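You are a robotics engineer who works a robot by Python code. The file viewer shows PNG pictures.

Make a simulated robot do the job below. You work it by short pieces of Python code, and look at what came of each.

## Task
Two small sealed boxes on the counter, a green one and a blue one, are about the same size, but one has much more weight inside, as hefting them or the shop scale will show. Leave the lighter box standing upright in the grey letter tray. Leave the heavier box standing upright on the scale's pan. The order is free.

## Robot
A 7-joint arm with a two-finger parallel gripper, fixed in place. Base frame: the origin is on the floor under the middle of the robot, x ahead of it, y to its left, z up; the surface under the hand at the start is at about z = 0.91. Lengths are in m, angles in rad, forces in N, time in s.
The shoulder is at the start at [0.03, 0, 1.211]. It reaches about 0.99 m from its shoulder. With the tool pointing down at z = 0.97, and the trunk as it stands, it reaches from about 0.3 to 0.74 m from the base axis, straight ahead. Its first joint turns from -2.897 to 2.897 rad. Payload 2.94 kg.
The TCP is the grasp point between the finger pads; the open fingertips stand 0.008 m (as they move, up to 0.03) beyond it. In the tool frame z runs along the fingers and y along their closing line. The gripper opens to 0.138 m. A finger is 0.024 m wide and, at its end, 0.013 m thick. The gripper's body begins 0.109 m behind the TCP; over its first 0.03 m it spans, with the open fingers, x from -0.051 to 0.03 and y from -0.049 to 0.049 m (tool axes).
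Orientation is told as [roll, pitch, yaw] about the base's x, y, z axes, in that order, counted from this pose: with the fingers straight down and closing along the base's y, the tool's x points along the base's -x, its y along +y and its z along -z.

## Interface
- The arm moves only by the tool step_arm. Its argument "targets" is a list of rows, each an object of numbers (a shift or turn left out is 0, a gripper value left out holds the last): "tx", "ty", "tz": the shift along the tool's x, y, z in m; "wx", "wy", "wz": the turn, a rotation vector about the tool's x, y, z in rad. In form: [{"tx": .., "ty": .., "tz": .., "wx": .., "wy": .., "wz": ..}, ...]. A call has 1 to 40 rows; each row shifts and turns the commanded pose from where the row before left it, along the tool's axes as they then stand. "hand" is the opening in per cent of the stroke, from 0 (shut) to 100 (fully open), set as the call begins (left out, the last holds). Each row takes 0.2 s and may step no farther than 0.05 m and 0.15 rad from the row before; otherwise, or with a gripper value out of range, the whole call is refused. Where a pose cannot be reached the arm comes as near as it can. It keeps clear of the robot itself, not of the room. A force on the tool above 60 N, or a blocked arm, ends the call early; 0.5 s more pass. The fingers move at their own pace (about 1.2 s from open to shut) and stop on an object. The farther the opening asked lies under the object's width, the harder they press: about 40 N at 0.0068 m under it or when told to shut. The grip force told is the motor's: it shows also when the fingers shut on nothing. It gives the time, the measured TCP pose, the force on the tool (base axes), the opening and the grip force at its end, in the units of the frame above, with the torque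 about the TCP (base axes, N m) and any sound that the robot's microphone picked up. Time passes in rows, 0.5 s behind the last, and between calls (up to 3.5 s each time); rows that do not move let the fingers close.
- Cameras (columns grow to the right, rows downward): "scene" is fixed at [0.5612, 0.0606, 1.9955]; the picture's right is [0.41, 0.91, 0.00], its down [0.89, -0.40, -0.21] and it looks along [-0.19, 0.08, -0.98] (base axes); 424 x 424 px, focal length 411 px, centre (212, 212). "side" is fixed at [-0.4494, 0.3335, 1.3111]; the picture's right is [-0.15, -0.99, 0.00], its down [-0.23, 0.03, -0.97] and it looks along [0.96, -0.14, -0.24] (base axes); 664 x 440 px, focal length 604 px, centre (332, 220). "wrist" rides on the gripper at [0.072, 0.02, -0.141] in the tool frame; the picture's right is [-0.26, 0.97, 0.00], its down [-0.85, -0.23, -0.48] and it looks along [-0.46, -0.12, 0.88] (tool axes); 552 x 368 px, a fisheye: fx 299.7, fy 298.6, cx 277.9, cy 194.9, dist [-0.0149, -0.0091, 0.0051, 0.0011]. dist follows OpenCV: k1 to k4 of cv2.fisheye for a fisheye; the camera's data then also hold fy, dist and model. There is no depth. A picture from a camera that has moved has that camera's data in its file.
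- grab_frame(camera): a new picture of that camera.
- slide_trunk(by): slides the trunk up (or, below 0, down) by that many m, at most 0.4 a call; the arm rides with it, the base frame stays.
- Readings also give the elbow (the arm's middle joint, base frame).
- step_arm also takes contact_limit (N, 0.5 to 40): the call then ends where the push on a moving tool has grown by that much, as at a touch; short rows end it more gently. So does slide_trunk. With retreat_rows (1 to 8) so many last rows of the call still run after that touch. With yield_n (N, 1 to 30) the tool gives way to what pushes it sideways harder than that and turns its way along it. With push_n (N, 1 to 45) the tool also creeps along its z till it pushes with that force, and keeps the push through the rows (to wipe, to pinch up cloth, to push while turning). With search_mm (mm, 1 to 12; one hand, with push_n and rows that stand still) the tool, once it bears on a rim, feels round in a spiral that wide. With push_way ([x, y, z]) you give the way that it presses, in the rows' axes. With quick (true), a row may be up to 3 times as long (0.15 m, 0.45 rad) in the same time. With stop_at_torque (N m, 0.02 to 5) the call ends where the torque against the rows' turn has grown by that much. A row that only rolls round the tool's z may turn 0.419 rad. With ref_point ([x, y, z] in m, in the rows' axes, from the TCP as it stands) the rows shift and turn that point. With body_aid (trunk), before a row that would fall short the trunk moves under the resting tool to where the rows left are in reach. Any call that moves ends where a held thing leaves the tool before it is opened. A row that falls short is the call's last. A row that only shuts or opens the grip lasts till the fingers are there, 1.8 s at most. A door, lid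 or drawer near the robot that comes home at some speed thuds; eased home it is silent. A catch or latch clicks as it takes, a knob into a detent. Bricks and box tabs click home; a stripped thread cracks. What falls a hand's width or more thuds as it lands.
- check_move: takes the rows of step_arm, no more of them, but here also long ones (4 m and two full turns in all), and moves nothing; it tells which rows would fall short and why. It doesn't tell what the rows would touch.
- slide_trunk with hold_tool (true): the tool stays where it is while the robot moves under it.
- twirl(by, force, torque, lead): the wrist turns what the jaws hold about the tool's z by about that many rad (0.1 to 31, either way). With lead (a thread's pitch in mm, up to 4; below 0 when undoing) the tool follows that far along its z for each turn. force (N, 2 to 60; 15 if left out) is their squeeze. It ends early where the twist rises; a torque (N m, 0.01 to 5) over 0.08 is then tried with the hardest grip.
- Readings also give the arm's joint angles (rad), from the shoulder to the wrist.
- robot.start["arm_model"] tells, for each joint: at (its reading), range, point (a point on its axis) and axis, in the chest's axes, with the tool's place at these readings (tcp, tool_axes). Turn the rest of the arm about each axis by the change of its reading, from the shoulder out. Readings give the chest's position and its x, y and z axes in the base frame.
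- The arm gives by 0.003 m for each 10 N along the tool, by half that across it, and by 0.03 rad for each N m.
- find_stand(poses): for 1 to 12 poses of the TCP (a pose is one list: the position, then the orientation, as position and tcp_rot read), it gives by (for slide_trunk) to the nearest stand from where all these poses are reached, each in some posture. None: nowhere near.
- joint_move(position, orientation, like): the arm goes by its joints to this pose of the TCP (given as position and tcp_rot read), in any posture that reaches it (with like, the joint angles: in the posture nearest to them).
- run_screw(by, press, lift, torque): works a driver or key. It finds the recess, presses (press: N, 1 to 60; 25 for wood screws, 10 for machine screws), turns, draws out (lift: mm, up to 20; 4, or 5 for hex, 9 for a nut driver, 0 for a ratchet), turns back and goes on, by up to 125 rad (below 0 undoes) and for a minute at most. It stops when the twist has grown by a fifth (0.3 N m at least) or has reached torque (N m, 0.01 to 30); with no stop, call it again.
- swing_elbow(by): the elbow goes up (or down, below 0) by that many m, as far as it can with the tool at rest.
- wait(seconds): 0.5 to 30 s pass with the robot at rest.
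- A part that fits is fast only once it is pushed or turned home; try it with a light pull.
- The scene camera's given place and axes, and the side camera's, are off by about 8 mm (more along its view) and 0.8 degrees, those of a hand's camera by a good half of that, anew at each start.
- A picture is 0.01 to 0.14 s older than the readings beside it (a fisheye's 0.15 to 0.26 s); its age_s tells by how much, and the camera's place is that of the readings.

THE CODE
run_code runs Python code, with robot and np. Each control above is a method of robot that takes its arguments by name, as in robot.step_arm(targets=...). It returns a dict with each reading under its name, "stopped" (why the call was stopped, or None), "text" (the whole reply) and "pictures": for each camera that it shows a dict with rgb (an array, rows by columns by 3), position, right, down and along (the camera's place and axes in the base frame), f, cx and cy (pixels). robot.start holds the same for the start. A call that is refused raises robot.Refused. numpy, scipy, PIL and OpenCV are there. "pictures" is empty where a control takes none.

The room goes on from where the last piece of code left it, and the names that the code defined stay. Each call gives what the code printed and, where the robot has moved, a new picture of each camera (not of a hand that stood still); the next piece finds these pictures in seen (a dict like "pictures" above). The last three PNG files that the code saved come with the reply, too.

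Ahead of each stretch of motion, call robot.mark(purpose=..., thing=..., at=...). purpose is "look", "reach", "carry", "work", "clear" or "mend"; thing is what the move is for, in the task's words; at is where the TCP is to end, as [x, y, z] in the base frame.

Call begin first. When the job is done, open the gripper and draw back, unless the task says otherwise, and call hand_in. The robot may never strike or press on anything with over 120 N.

Request:
begin()

```text
The code runs in /workdir/runs/start0.
t: 0.0
position: [0.4305, -0.0492, 1.3138]
tcp_rot: [0.0, 0.001, 0.001]
contact_force: [0.5, -0.6, 0.9]
moment: [0.01, 0.01, 0.01]
width: 0.1381
grasp_force: 0.0
joint angles: [0.056, 0.047, -0.072, 1.573, 0.003, 1.522, -0.127]
elbow: [0.0812, -0.0079, 1.5704]
trunk travel left (down, up): [-0.431, 0.022]
chest position: [-0.0004, -0.0009, 1.2116]
chest axes: [[1.0, 0.0004, 0.0], [-0.0004, 1.0, 0.0], [0.0, 0.0, 1.0]]
at 0 s; pictures: scene, wrist, side
```

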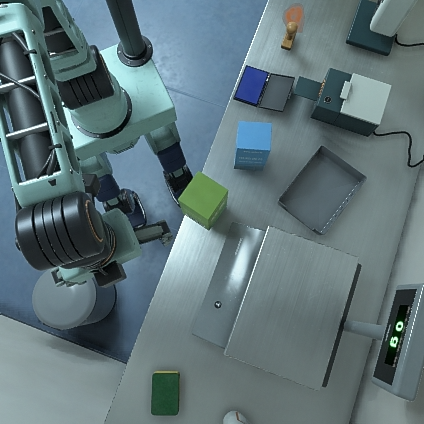

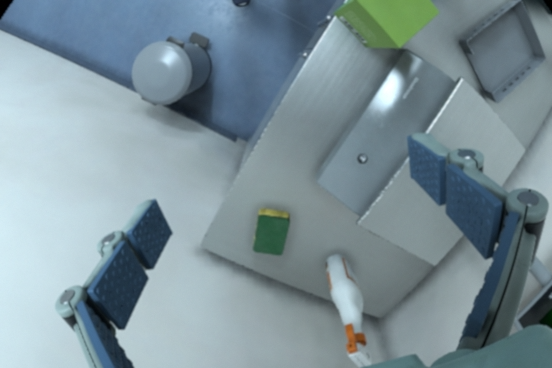

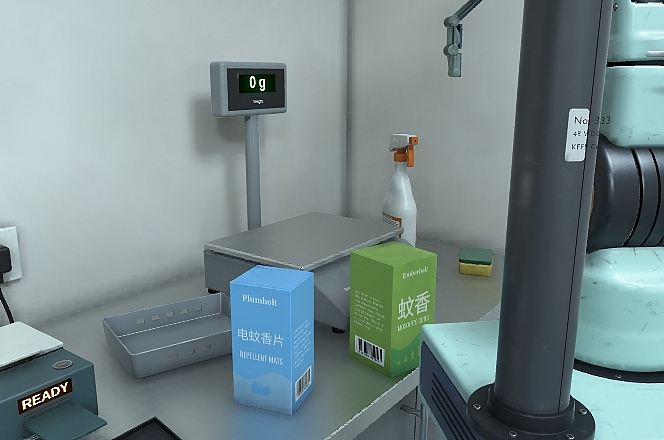

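```python
from PIL import Image
import cv2
S=robot.start
print(S.keys())
for k,p in S['pictures'].items():
    print(k,{a:b for a,b in p.items() if a!='rgb'})
print(S['arm_model'])
def up(p,name,box=None,s=3):
    im=Image.fromarray(np.asarray(p['rgb']).astype(np.uint8))
    if box: im=im.crop(box)
    im=im.resize((im.width*s,im.height*s),Image.BICUBIC); im.save(name)
up(S['pictures']['scene'],'a.png',None,3)
up(S['pictures']['side'],'b.png',None,2)
up(S['pictures']['wrist'],'c.png',None,2)
```

```text
dict_keys(['stopped', 'text', 't', 'position', 'tcp_rot', 'contact_force', 'moment', 'width', 'grasp_force', 'joint angles', 'elbow', 'trunk travel left (down, up)', 'chest position', 'chest axes', 'pictures', 'arm_model'])
scene {'position': array([0.5612, 0.0606, 1.9955]), 'right': array([0.412 , 0.9112, 0.    ]), 'down': array([ 0.8917, -0.4031, -0.2059]), 'along': array([-0.1876,  0.0848, -0.9786]), 'f': 410.8, 'cx': 212.0, 'cy': 212.0, 'age_s': 0.098}
wrist {'position': array([ 0.3569, -0.0301,  1.4547]), 'right': array([0.2601, 0.9656, 0.    ]), 'down': array([ 0.8491, -0.2288,  0.476 ]), 'along': array([ 0.4596, -0.1238, -0.8795]), 'f': 299.7, 'cx': 277.9, 'cy': 194.9, 'fy': 298.6, 'dist': array([-0.0149, -0.0091,  0.0051,  0.0011]), 'model': 'fisheye', 'age_s': 0.182}
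side {'position': array([-0.4494,  0.3335,  1.3111]), 'right': array([-0.1452, -0.9894,  0.    ]), 'down': array([-0.233 ,  0.0342, -0.9719]), 'along': array([ 0.9616, -0.1411, -0.2355]), 'f': 604.4, 'cx': 332.0, 'cy': 220.0, 'age_s': 0.047}
{'at': [0.05568, 0.04765, -0.07121, 1.57167, 0.00332, 1.52228, -0.12741], 'range': [[-2.86234, 2.86234], [-1.46608, 2.05949], [-2.56563, 2.56563], [0.03491, 2.56563], [-2.86234, 2.86234], [-2.00713, 2.00713], [-3.00197, 3.00197]], 'point': [[0.03, 0.0, -0.14], [0.03, 0.0, 0.0], [0.0352, -0.0003, 0.1079], [0.081, -0.0053, 0.358], [0.1937, -0.0195, 0.3867], [0.4295, -0.0496, 0.3752], [0.4295, -0.0496, 0.3052]], 'axis': [[0.0, 0.0, -1.0], [0.0556, 0.9985, 0.0], [0.0476, -0.0027, 0.9989], [0.1264, 0.992, -0.0034], [0.9908, -0.1264, -0.0485], [0.1266, 0.992, 0.0], [0.0, -0.0001, -1.0]], 'slides': [False, False, False, False, False, False, False], 'tcp': [0.4295, -0.0496, 0.1032], 'tool_axes': [[-1.0, -0.0004, 0.0], [-0.0004, 1.0, -0.0001], [0.0, -0.0001, -1.0]]}
at 0 s; pictures: a.png, b.png, c.png
```

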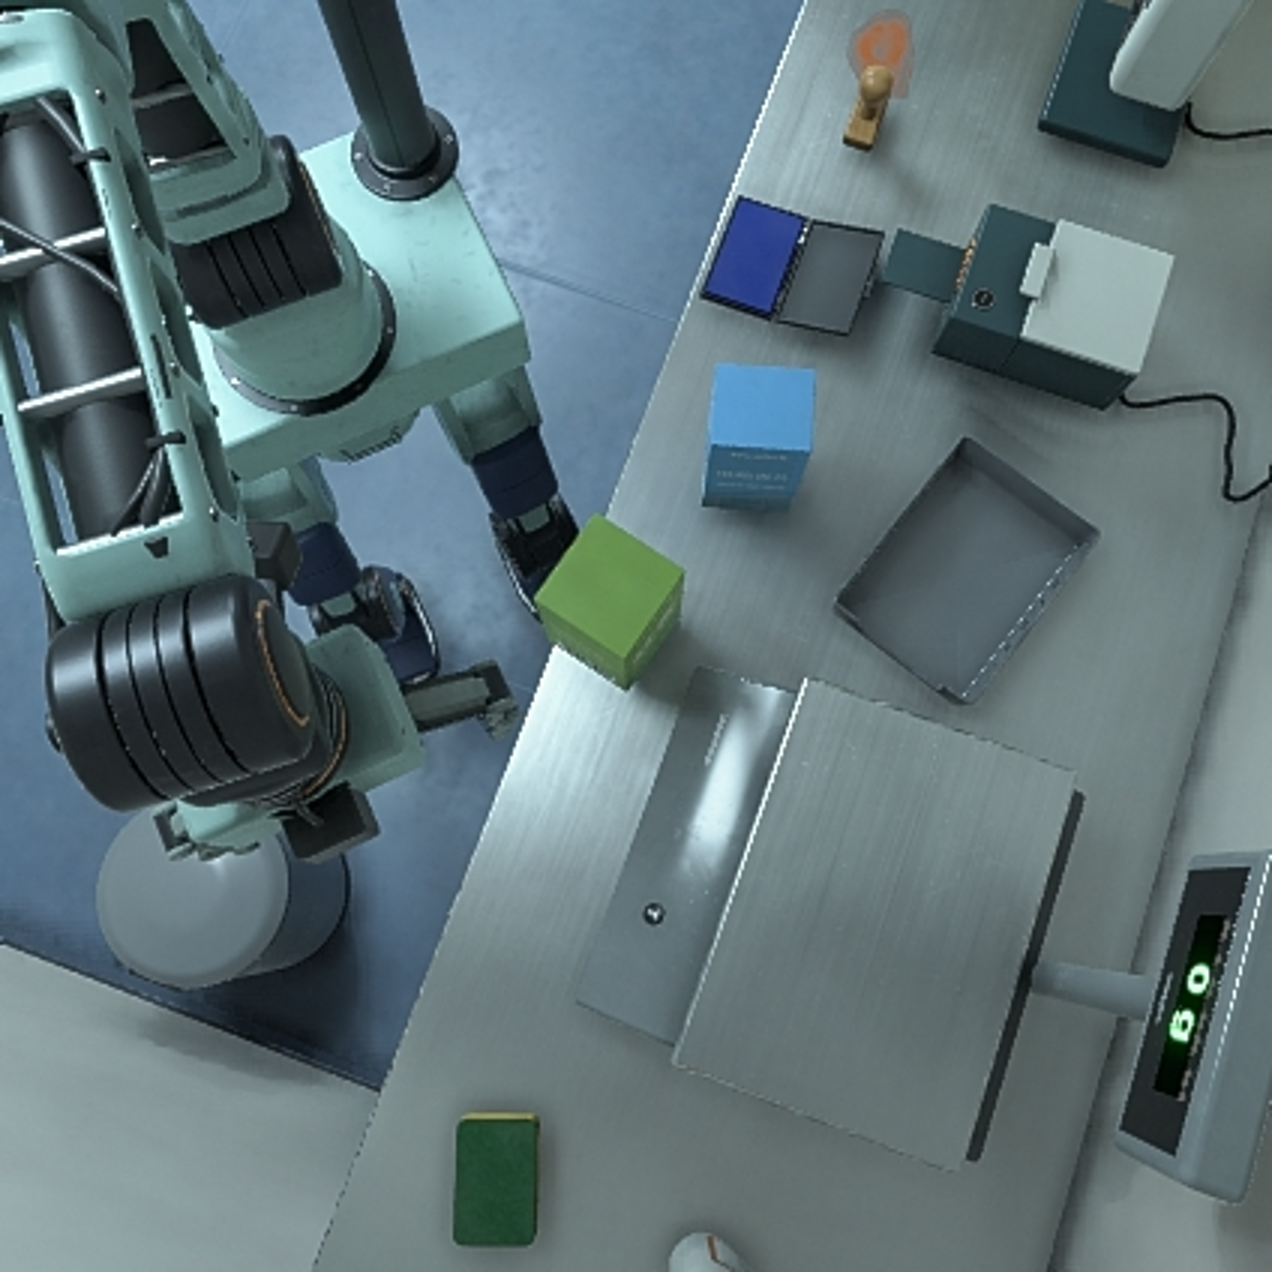

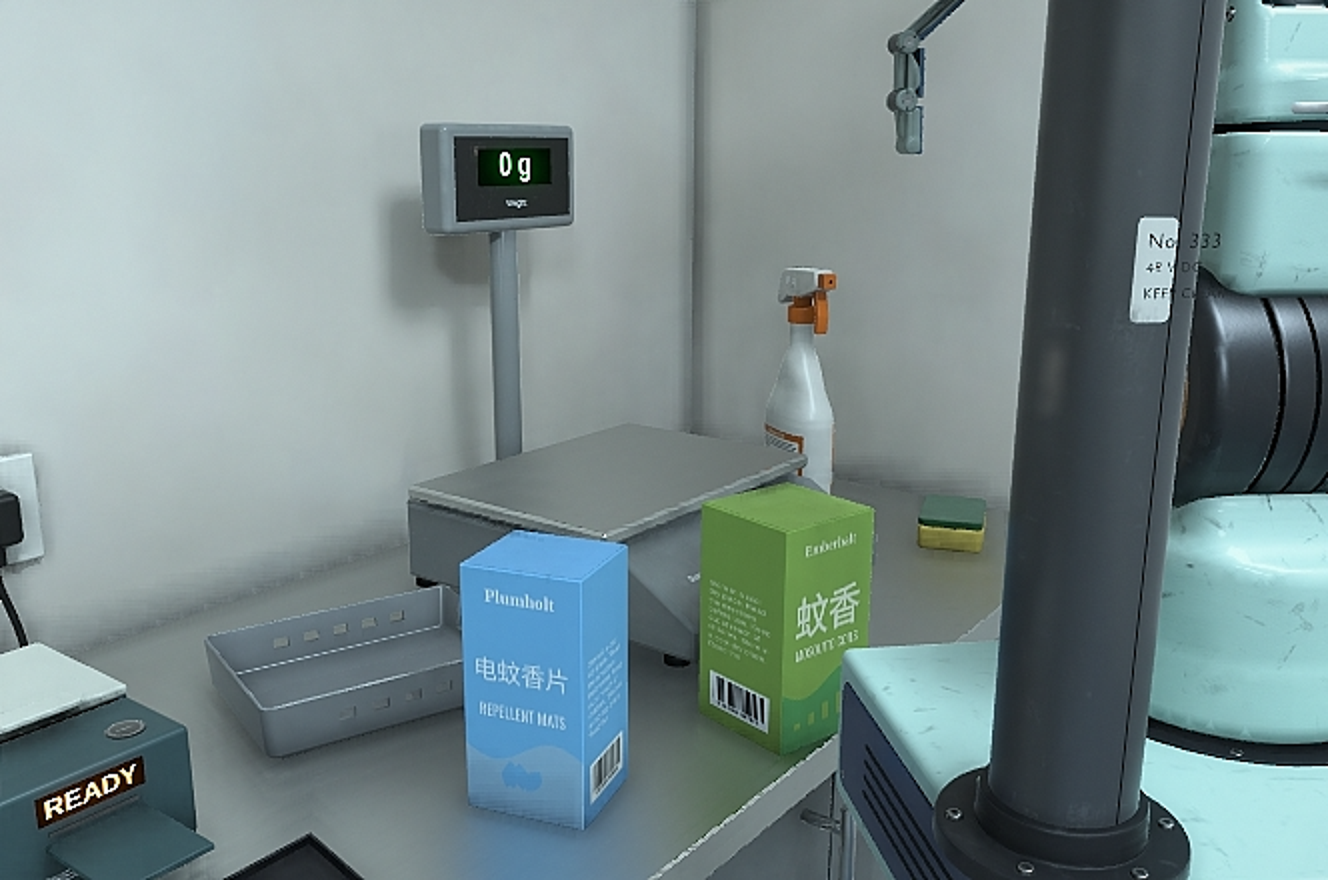

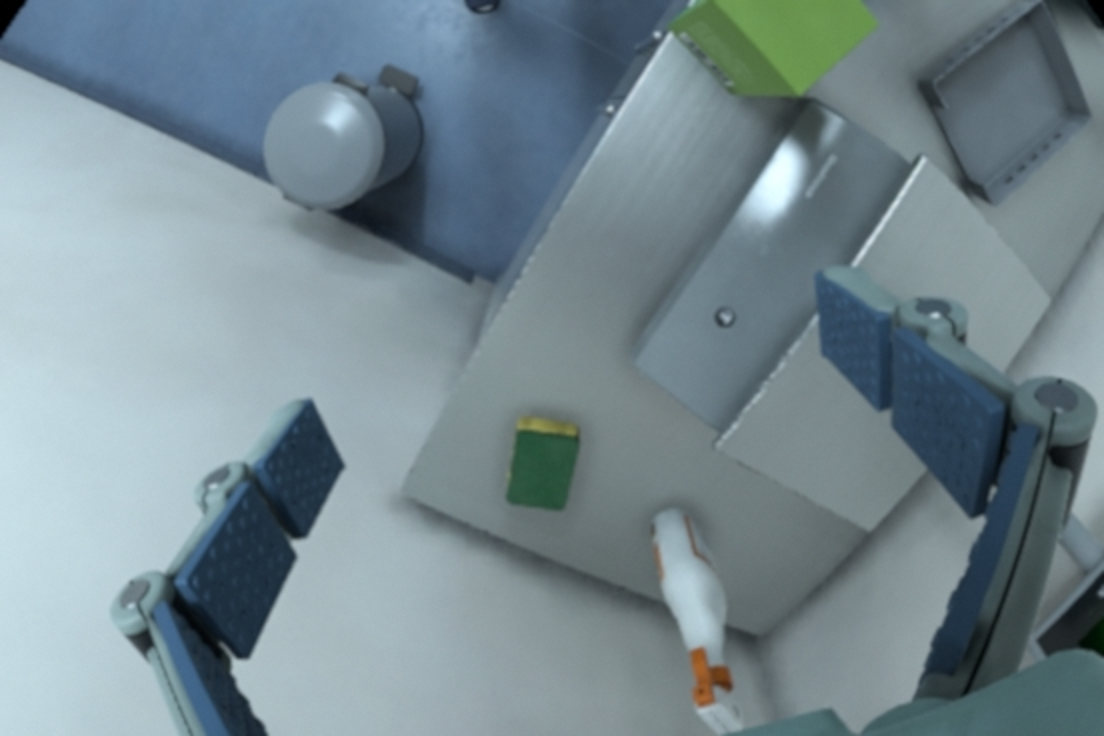

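```python
def avg(cam,n=6):
    L=[]
    for i in range(n):
        r=robot.grab_frame(camera=cam); p=r['pictures'][cam]; L.append(np.asarray(p['rgb']).astype(float))
    p=dict(p); p['rgb']=np.mean(L,0); return p
P0={c:avg(c) for c in ['scene','side','wrist']}
from PIL import ImageDraw
def zoom(p,name,box,s=8,gam=1.0,grid=10):
    a=np.asarray(p['rgb']).astype(float)
    a=255*(a/255)**gam
    im=Image.fromarray(a.clip(0,255).astype(np.uint8)).crop(box)
    im=im.resize((im.width*s,im.height*s),Image.BICUBIC)
    d=ImageDraw.Draw(im)
    for x in range((box[0]//grid+1)*grid,box[2],grid):
        d.line([((x-box[0])*s,0),((x-box[0])*s,8)],fill=(255,0,0)); d.text(((x-box[0])*s+2,8),str(x),fill=(255,255,0))
    for y in range((box[1]//grid+1)*grid,box[3],grid):
        d.line([(0,(y-box[1])*s),(8,(y-box[1])*s)],fill=(255,0,0)); d.text((10,(y-box[1])*s-4),str(y),fill=(255,255,0))
    im.save(name); return im
zoom(P0['scene'],'a.png',(165,110,285,240),8)
zoom(P0['side'],'b.png',(220,230,450,430),5)
zoom(P0['wrist'],'c.png',(320,0,552,130),5)
```

```text
at 0 s; pictures: a.png, b.png, c.png
```

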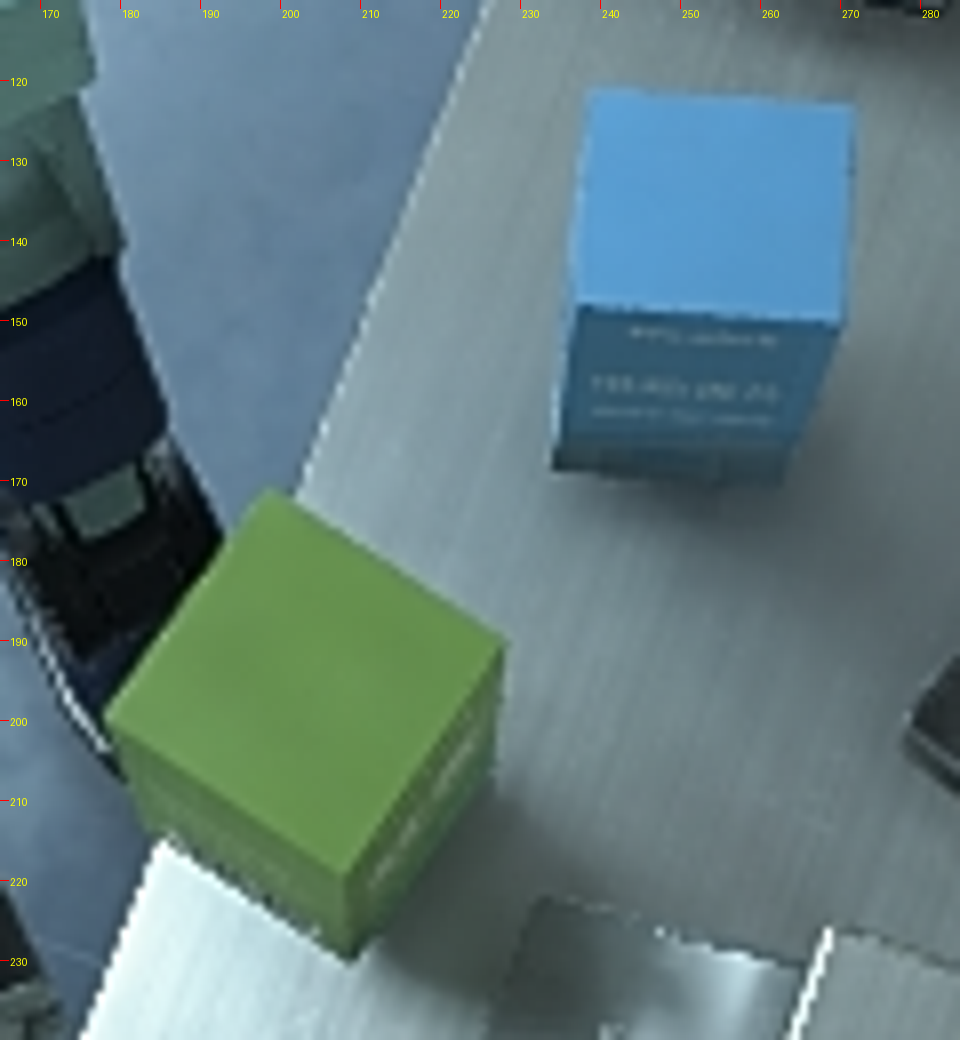

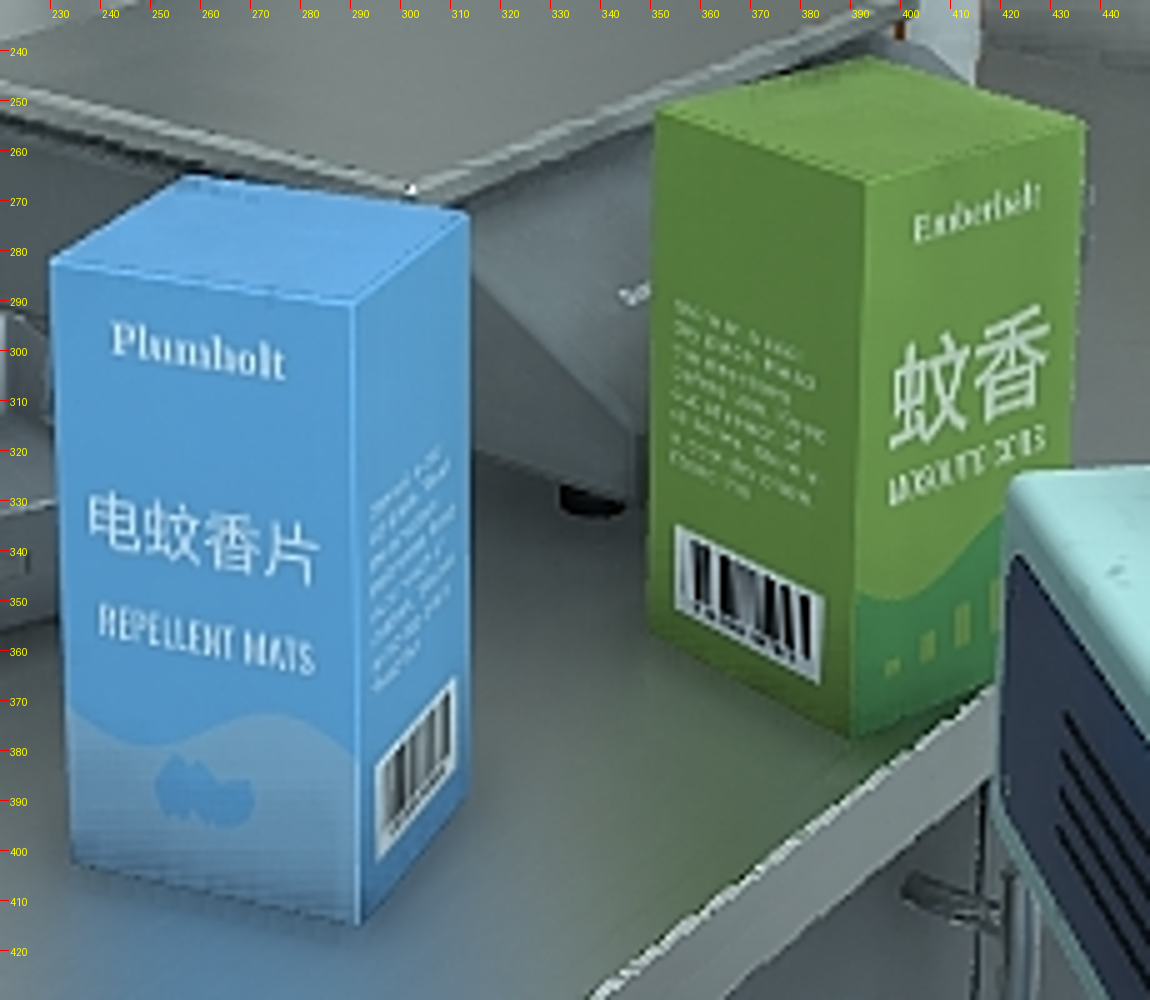

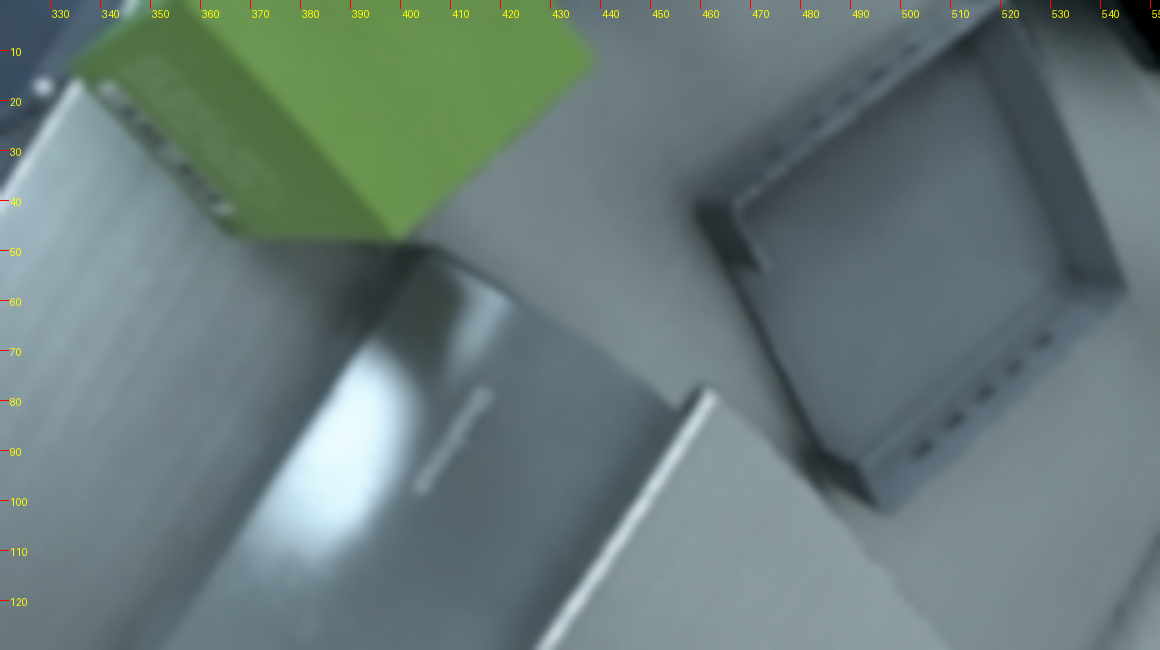

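```python
zoom(P0['scene'],'a.png',(210,135,380,400),5,0.8)
zoom(P0['side'],'b.png',(90,195,420,390),4,0.8)
zoom(P0['wrist'],'c.png',(190,50,552,330),4,1.0,20)
```

```text
at 0 s; pictures: a.png, b.png, c.png
```

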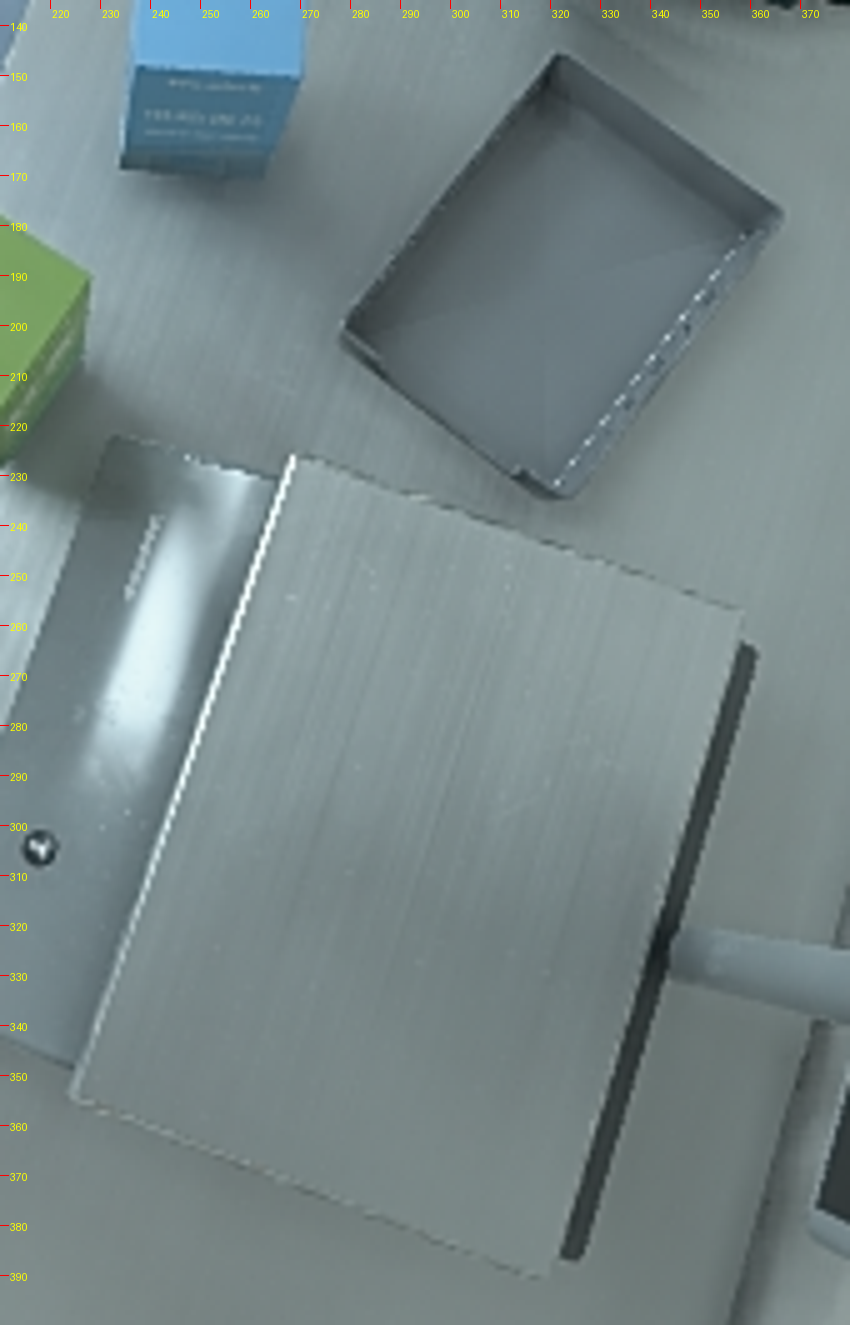

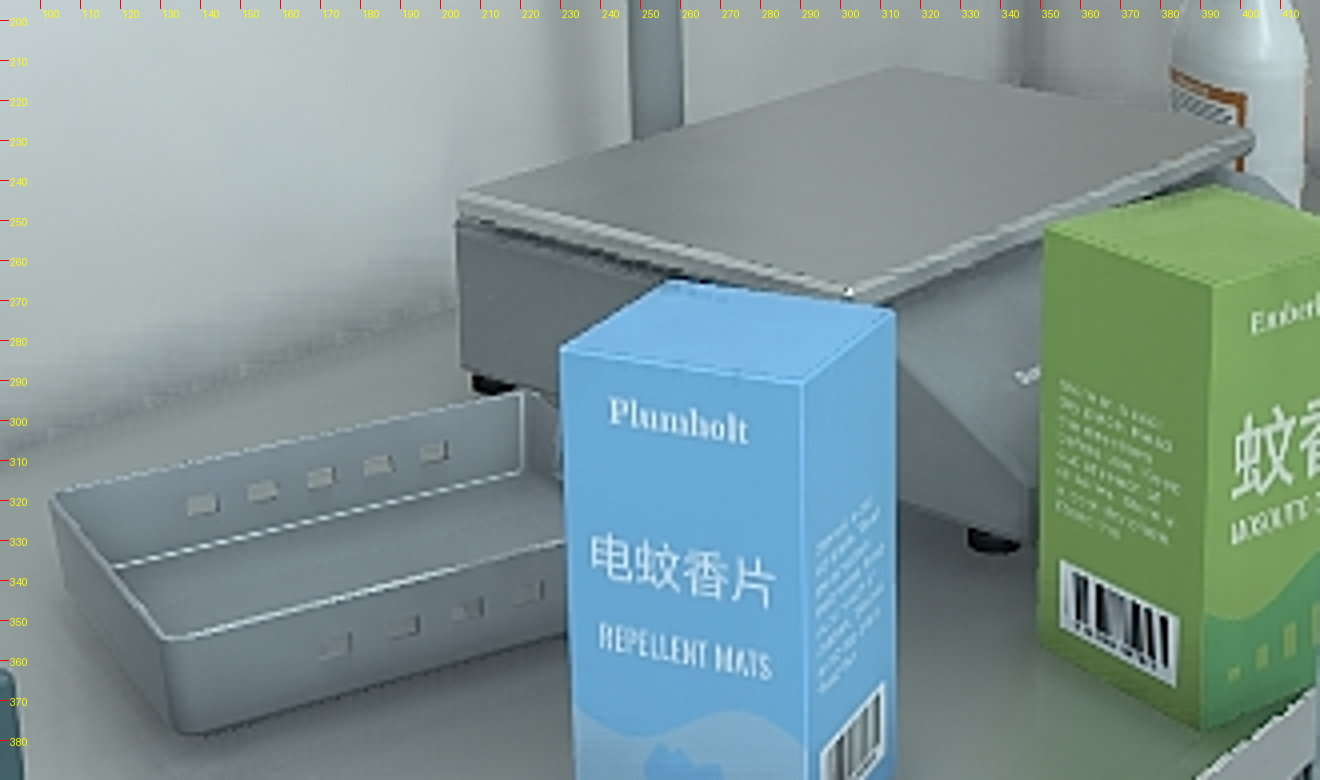

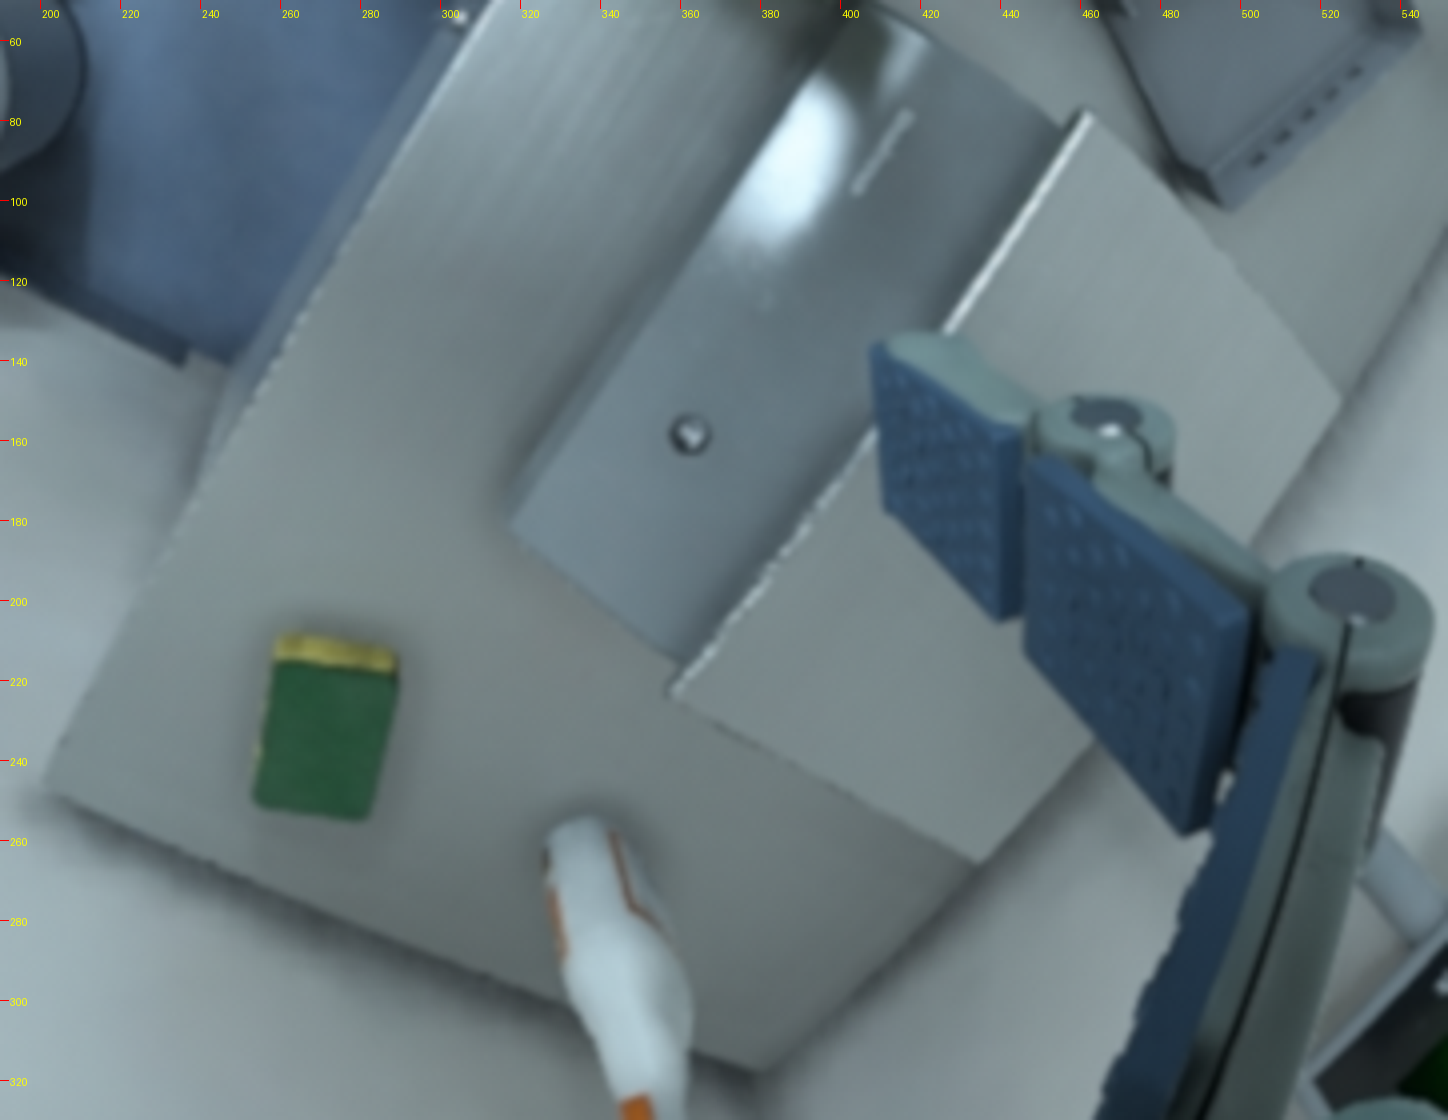

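```python
from scipy.spatial.transform import Rotation as Rot
from scipy.optimize import least_squares
def camR(p): return np.stack([p['right'],p['down'],p['along']],1)
def proj(p,X,d=np.zeros(6)):
    R0=camR(p); R=R0@Rot.from_rotvec(d[3:]).as_matrix(); c=p['position']+R0@d[:3]
    q=(np.asarray(X)-c)@R
    if p.get('model')=='fisheye':
        r=np.hypot(q[0],q[1]); th=np.arctan2(r,q[2]); k=p['dist']
        td=th*(1+k[0]*th**2+k[1]*th**4+k[2]*th**6+k[3]*th**8)
        return np.array([p['cx']+p['f']*td*q[0]/r,p['cy']+p['fy']*td*q[1]/r])
    return np.array([p['cx']+p['f']*q[0]/q[2],p['cy']+p['f']*q[1]/q[2]])
def rect(v,sx,sy,z=None):
    cx,cy,yaw,a,b,zt=v
    u=np.array([np.cos(yaw),np.sin(yaw)]); w=np.array([-u[1],u[0]])
    xy=np.array([cx,cy])+sx*a/2*u+sy*b/2*w
    return np.array([*xy,zt if z is None else z])
# obj, sx, sy, top?, picture, pixel
obs=[('b',-1,-1,1,'scene',(238.7,121.0)),('b',-1,1,1,'scene',(272.1,122.8)),('b',1,1,1,'scene',(270.6,150.4)),('b',1,-1,1,'scene',(236.9,147.9)),
('b',1,-1,0,'scene',(234,168.6)),('b',1,1,0,'scene',(262.9,170.6)),
('b',-1,1,1,'side',(230,282.4)),('b',-1,-1,1,'side',(290.8,290.6)),('b',1,-1,1,'side',(314,272.4)),('b',1,1,1,'side',(257.4,265)),
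('b',-1,1,0,'side',(234.4,402.4)),('b',-1,-1,0,'side',(291.6,415)),('b',1,-1,0,'side',(314,388.6)),
('g',-1,-1,1,'scene',(198.8,170.9)),('g',-1,1,1,'scene',(228.4,190.3)),('g',1,1,1,'scene',(208.1,219.4)),('g',1,-1,1,'scene',(177.9,199.4)),
('g',1,1,0,'scene',(208.8,230.4)),
('g',-1,-1,1,'side',(393.2,266.8)),('g',-1,1,1,'side',(351.2,251.6)),('g',1,1,1,'side',(394.6,241.2)),('g',1,-1,1,'side',(437,254.4)),
('g',-1,-1,0,'side',(390.6,378)),('g',-1,1,0,'side',(349.6,356)),
('g',1,1,1,'wrist',(400,48)),('g',-1,1,1,'wrist',(439.6,12)),('g',1,1,0,'wrist',(366.4,47.4)),('g',1,-1,0,'wrist',(334.4,13.2)),
('p',-1,-1,1,'scene',(268.6,226)),('p',-1,-1,1,'side',(302.3,267.8)),('p',-1,-1,1,'wrist',(461.8,78)),
('p',-1,1,1,'scene',(359,257)),('p',-1,1,1,'side',(204.3,244.2)),('p',-1,1,1,'wrist',(525.8,150)),
('p',1,1,1,'scene',(318.4,390.6)),('p',1,1,1,'side',(315,211.3)),('p',1,1,1,'wrist',(435,266.3)),
('p',1,-1,1,'scene',(224.4,354.8)),('p',1,-1,1,'side',(403.3,227.5)),('p',1,-1,1,'wrist',(357.5,223)),
('t',-1,-1,1,'scene',(321.6,145.6)),('t',-1,-1,1,'side',(131.3,355)),
('t',-1,1,1,'scene',(366.6,177.4)),('t',-1,1,1,'side',(102.5,318.8)),('t',-1,1,1,'wrist',(546,58)),
('t',1,1,1,'scene',(324,234.8)),('t',1,1,1,'side',(221.3,292.8)),('t',1,1,1,'wrist',(497,103.2)),
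('t',1,-1,1,'scene',(278.2,200.6)),('t',1,-1,1,'wrist',(466.4,41.4))]
PICS=dict(P0)
names='bgpt'; ci={'scene':0,'side':1,'wrist':2}
x0=np.concatenate([[.28,.28,-.4,.07,.08,1.07],[.35,.13,.15,.08,.08,1.07],[.65,.3,0,.3,.22,1.02],[.39,.43,.2,.19,.15,.95],[.91],np.zeros(18)])
def res(x):
    r=[]
    for o,sx,sy,t,c,px in obs:
        i=names.index(o); k=ci[c.rstrip('0123456789')]
        X=rect(x[6*i:6*i+6],sx,sy,None if t else x[24])
        r+=list((proj(PICS[c],X,x[25+6*k:31+6*k])-px)/(1.2 if o=='t' else 0.7))
    r.append((x[24]-.91)/.005)
    for k,s in enumerate([1,1,.55]):
        r+=list(x[25+6*k:28+6*k]/(np.array([.005,.005,.008])*s))+list(x[28+6*k:31+6*k]/(.009*s))
    return np.array(r)
def fit():
    global X
    s=least_squares(res,x0); X=s.x
    sd=np.sqrt(np.diag(np.linalg.inv(s.jac.T@s.jac)))
    np.set_printoptions(precision=4,suppress=True,linewidth=160)
    for i,o in enumerate(names): print(o,X[6*i:6*i+6],sd[6*i:6*i+6])
    print('z',X[24],sd[24]); print(X[25:].reshape(3,6)); print('rms',np.sqrt(np.mean(s.fun**2)),np.abs(s.fun).max())
fit()
for d in [np.zeros(6),X[31:37]]: print(proj(P0['side'],[.4305,-.0492+.0755,1.3058],d))
```

```text
b [ 0.248   0.3073 -0.5079  0.0691  0.0793  1.0707] [0.0033 0.0031 0.009  0.0011 0.0008 0.0031]
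g [ 0.33    0.1361 -1.0254  0.0846  0.0835  1.0699] [0.0031 0.0027 0.0074 0.0009 0.0009 0.0031]
p [ 0.645   0.2211 -0.7813  0.3179  0.2266  1.0131] [0.004  0.0033 0.0042 0.0022 0.0018 0.0036]
t [ 0.4176  0.4373 -1.1038  0.1962  0.1456  0.9492] [0.0037 0.0039 0.008  0.0021 0.0022 0.0038]
z 0.911292114007849 0.0036798099212345175
[[-0.0012 -0.0044 -0.0007  0.001  -0.0059  0.0051]
 [-0.0015 -0.0027 -0.0044 -0.004  -0.003  -0.0056]
 [-0.0003  0.0007  0.0058  0.0073 -0.0043 -0.0027]]
rms 0.5550936084322435 2.2240071382253745
[451.5507  77.2495]
[454.7612  77.8259]
at 0 s; pictures: none, as the robot has not moved
```

```python
R0=np.diag([-1.,1,-1])
def Rof(rpy): return Rot.from_euler('xyz',rpy).as_matrix()@R0
last=S
def bez(C,n=400):
    from math import comb
    C=np.array(C,float); t=np.linspace(0,1,n)[:,None]; m=len(C)-1
    return sum(comb(m,i)*t**i*(1-t)**(m-i)*C[i] for i in range(m+1))
def blend(W,rad=0.05):
    W=[np.array(w,float) for w in W]; out=[W[0][None]]
    for i in range(1,len(W)-1):
        a,b,c=W[i-1],W[i],W[i+1]; la,lc=np.linalg.norm(a-b),np.linalg.norm(c-b)
        ra=min(rad,la*(1 if i==1 else .5)); rc=min(rad,lc*(1 if i==len(W)-2 else .5))
        out.append(bez([b+(a-b)/la*ra,b,b+(c-b)/lc*rc],40))
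    out.append(W[-1][None]); return np.vstack(out)
def plan(way,yaw,rad=0.06,vmax=0.042,wmax=0.13,frm=None,turn=(0,1),nmin=3,rp=(0,0)):
    frm=frm or last
    p0=np.array(frm['position'],float); Ra=Rof(frm['tcp_rot']); Rb=Rof([rp[0],rp[1],yaw]) if yaw is not None else Ra
    P=blend([p0]+list(way),rad); s=np.r_[0,np.cumsum(np.linalg.norm(np.diff(P,axis=0),axis=1))]; L=s[-1]
    rv=Rot.from_matrix(Ra.T@Rb).as_rotvec()
    for n in range(nmin,41):
        k=np.arange(n)+.5; v=np.minimum(1,np.minimum(k,n-k)/2.5); u=np.r_[0,np.cumsum(v)]/v.sum()
        Q=np.stack([np.interp(u*L,s,P[:,j]) for j in range(3)],1)
        w=np.clip((u-turn[0])/(turn[1]-turn[0]),0,1)
        if turn!=(0,1): w=.5*w+.5*(3*w**2-2*w**3)
        if np.linalg.norm(np.diff(Q,axis=0),axis=1).max()<=vmax and np.diff(w).max()*np.linalg.norm(rv)<=wmax: break
    else: raise ValueError('too long')
    rows=[]
    for i in range(n):
        Ri=Ra@Rot.from_rotvec(rv*w[i]).as_matrix(); t=Ri.T@(Q[i+1]-Q[i]); ww=rv*(w[i+1]-w[i])
        rows.append(dict(zip(['tx','ty','tz','wx','wy','wz'],map(float,[*t,*ww]))))
    return rows
def go(rows,**k):
    global last
    last=robot.step_arm(targets=rows,**k); print(last['text']); return last
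yg=X[8]+np.pi/2
r1=plan([[.33,.136,1.2],[.33,.136,1.035]],yg)
print(len(r1),robot.check_move(targets=r1)['text'])
for pose in [[.33,.136,1.035,0,0,yg],[.248,.307,1.035,0,0,1.063],[.248,.307,1.035,0,0,-.508],[.645,.221,1.14,0,0,.5],[.645,.221,1.2,0,0,.79],[.418,.437,1.04,0,0,.467]]:
    print(pose,robot.find_stand(poses=[pose])['text'])
# scale display and mast
def ray(p,px,d):
    Rc=camR(p); R=Rc@Rot.from_rotvec(d[3:]).as_matrix(); c=p['position']+Rc@d[:3]
    v=R@np.array([(px[0]-p['cx'])/p['f'],(px[1]-p['cy'])/p['f'],1]); return c,v/np.linalg.norm(v)
def tri(a,b):
    A=np.zeros((3,3));B=np.zeros(3)
    for c,v in (ray(P0['scene'],a,X[25:31]),ray(P0['side'],b,X[31:37])):
        M=np.eye(3)-np.outer(v,v);A+=M;B+=M@c
    return np.linalg.solve(A,B)
print('display',tri((397,335),(257.5,83.5)),'mast foot',tri((135,50),(530,408)))
```

```text
12 every row is in reach
[0.33, 0.136, 1.035, 0, 0, np.float64(0.5453838668734277)] by: 0.0
[0.248, 0.307, 1.035, 0, 0, 1.063] by: 0.0
[0.248, 0.307, 1.035, 0, 0, -0.508] by: 0.0
[0.645, 0.221, 1.14, 0, 0, 0.5] by: None
[0.645, 0.221, 1.2, 0, 0, 0.79] by: None
[0.418, 0.437, 1.04, 0, 0, 0.467] by: 0.0
display [0.7345 0.3097 1.291 ] mast foot [-0.0803  0.134   1.0756]
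at 0 s; pictures: scene, wrist, side
```

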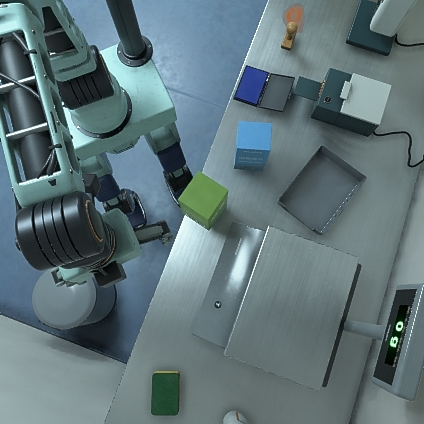

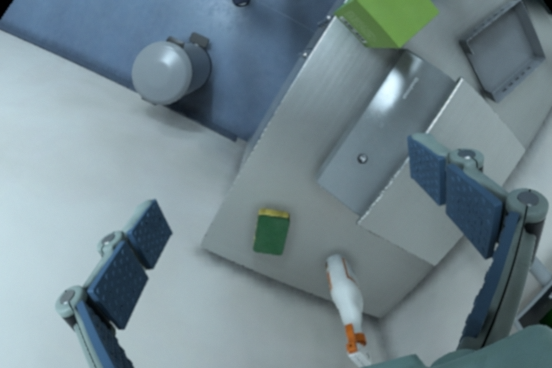

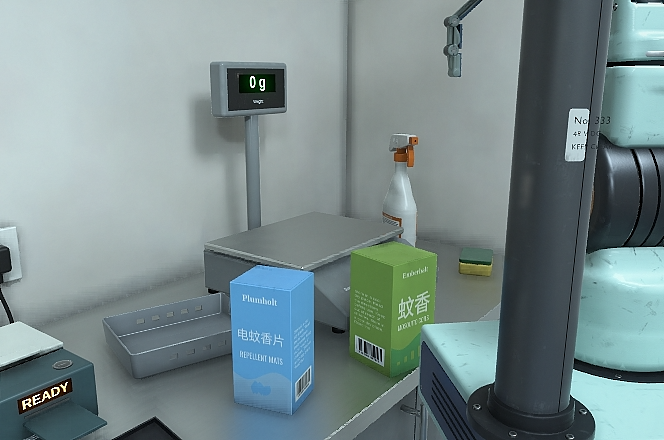

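```python
pc=X[12:14]; pu=np.array([np.cos(X[14]),np.sin(X[14])]); pv=np.array([-pu[1],pu[0]])
for du,dv in [(0,-.02),(-.02,-.025),(-.04,-.03),(-.06,-.035)]:
    q=pc+du*pu+dv*pv
    print(du,dv,q,np.hypot(*q),[robot.find_stand(poses=[[float(q[0]),float(q[1]),z,0,0,.79]])['text'] for z in (1.13,1.17,1.22,1.26)])
```

```text
0 -0.02 [0.6309 0.2069] 0.6639897293796676 ['by: 0.0', 'by: 0.0', 'by: None', 'by: None']
-0.02 -0.025 [0.6132 0.2174] 0.6506190295305366 ['by: 0.0', 'by: 0.0', 'by: None', 'by: None']
-0.04 -0.03 [0.5955 0.228 ] 0.6376345994790672 ['by: 0.0', 'by: 0.0', 'by: 0.0', 'by: None']
-0.06 -0.035 [0.5778 0.2385] 0.6250605117253877 ['by: 0.0', 'by: 0.0', 'by: 0.0', 'by: None']
at 0 s; pictures: scene, wrist, side
```

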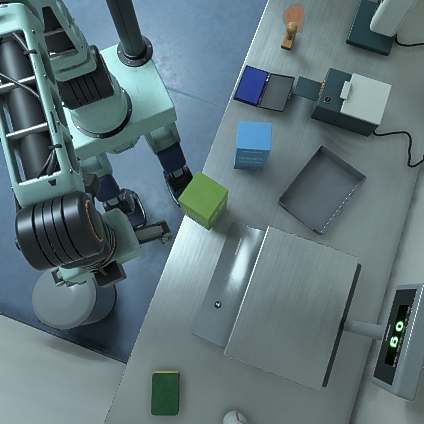

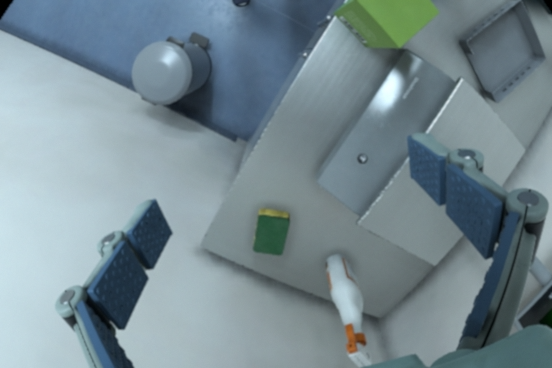

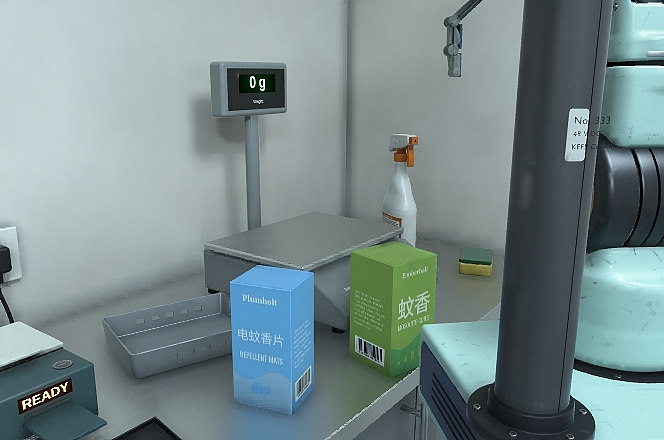

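```python
robot.mark(purpose='reach',thing='green box',at=[.33,.136,1.04])
r=go(plan([[.33,.136,1.19],[.33,.136,1.115]],yg,rad=.075))
w0=robot.wait(seconds=1.5); print(w0['text'])
PICS['wrist1']=avg('wrist',4)
def overlay(key,name,box,s,objs='bgpt'):
    p=PICS[key]; k=ci[key.rstrip('0123456789')]
    im=zoom(p,name,box,s,1.0,20); d=ImageDraw.Draw(im)
    for o in objs:
        i=names.index(o)
        for sx in(-1,1):
            for sy in(-1,1):
                q=proj(p,rect(X[6*i:6*i+6],sx,sy),X[25+6*k:31+6*k]); u=(q-box[:2])*s
                d.ellipse([u[0]-2,u[1]-2,u[0]+2,u[1]+2],fill=(255,0,0)); print(o,sx,sy,q.round(1))
    im.save(name)
overlay('wrist1','a.png',(120,40,440,300),4,'g')
```

```text
t: 2.7
position: [0.329, 0.136, 1.1142]
tcp_rot: [0.001, -0.002, 0.546]
contact_force: [0.2, 0.3, -0.8]
moment: [0.01, 0.04, -0.01]
width: 0.1381
grasp_force: 0.0
joint angles: [-0.478, -0.014, -0.052, 2.238, 0.0, 0.918, -0.119]
elbow: [0.0547, 0.0128, 1.5695]
joints allow a turn about the tool's z of: [2.967, -2.793]
trunk travel left (down, up): [-0.431, 0.022]
chest position: [-0.0004, -0.001, 1.212]
chest axes: [[1.0, 0.0, 0.0], [0.0, 1.0, 0.0001], [0.0, -0.0001, 1.0]]
t: 4.2
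position: [0.3289, 0.1361, 1.1145]
tcp_rot: [0.003, -0.004, 0.544]
contact_force: [0.2, -0.2, 1.2]
mean force: [0.0, 0.1, -0.15]
moment: [0.01, 0.0, 0.0]
width: 0.1381
grasp_force: 0.1
joint angles: [-0.478, -0.016, -0.052, 2.238, 0.002, 0.918, -0.119]
elbow: [0.0569, 0.013, 1.5728]
trunk travel left (down, up): [-0.431, 0.022]
chest position: [-0.0004, -0.0009, 1.212]
chest axes: [[1.0, 0.0, 0.0], [0.0, 1.0, 0.0], [0.0, 0.0, 1.0]]
g -1 -1 [327.9  86.9]
g -1 1 [351.1 202.9]
g 1 -1 [196.7 122.8]
g 1 1 [237.8 228.8]
at 4 s; pictures: scene, wrist, side, a.png
```

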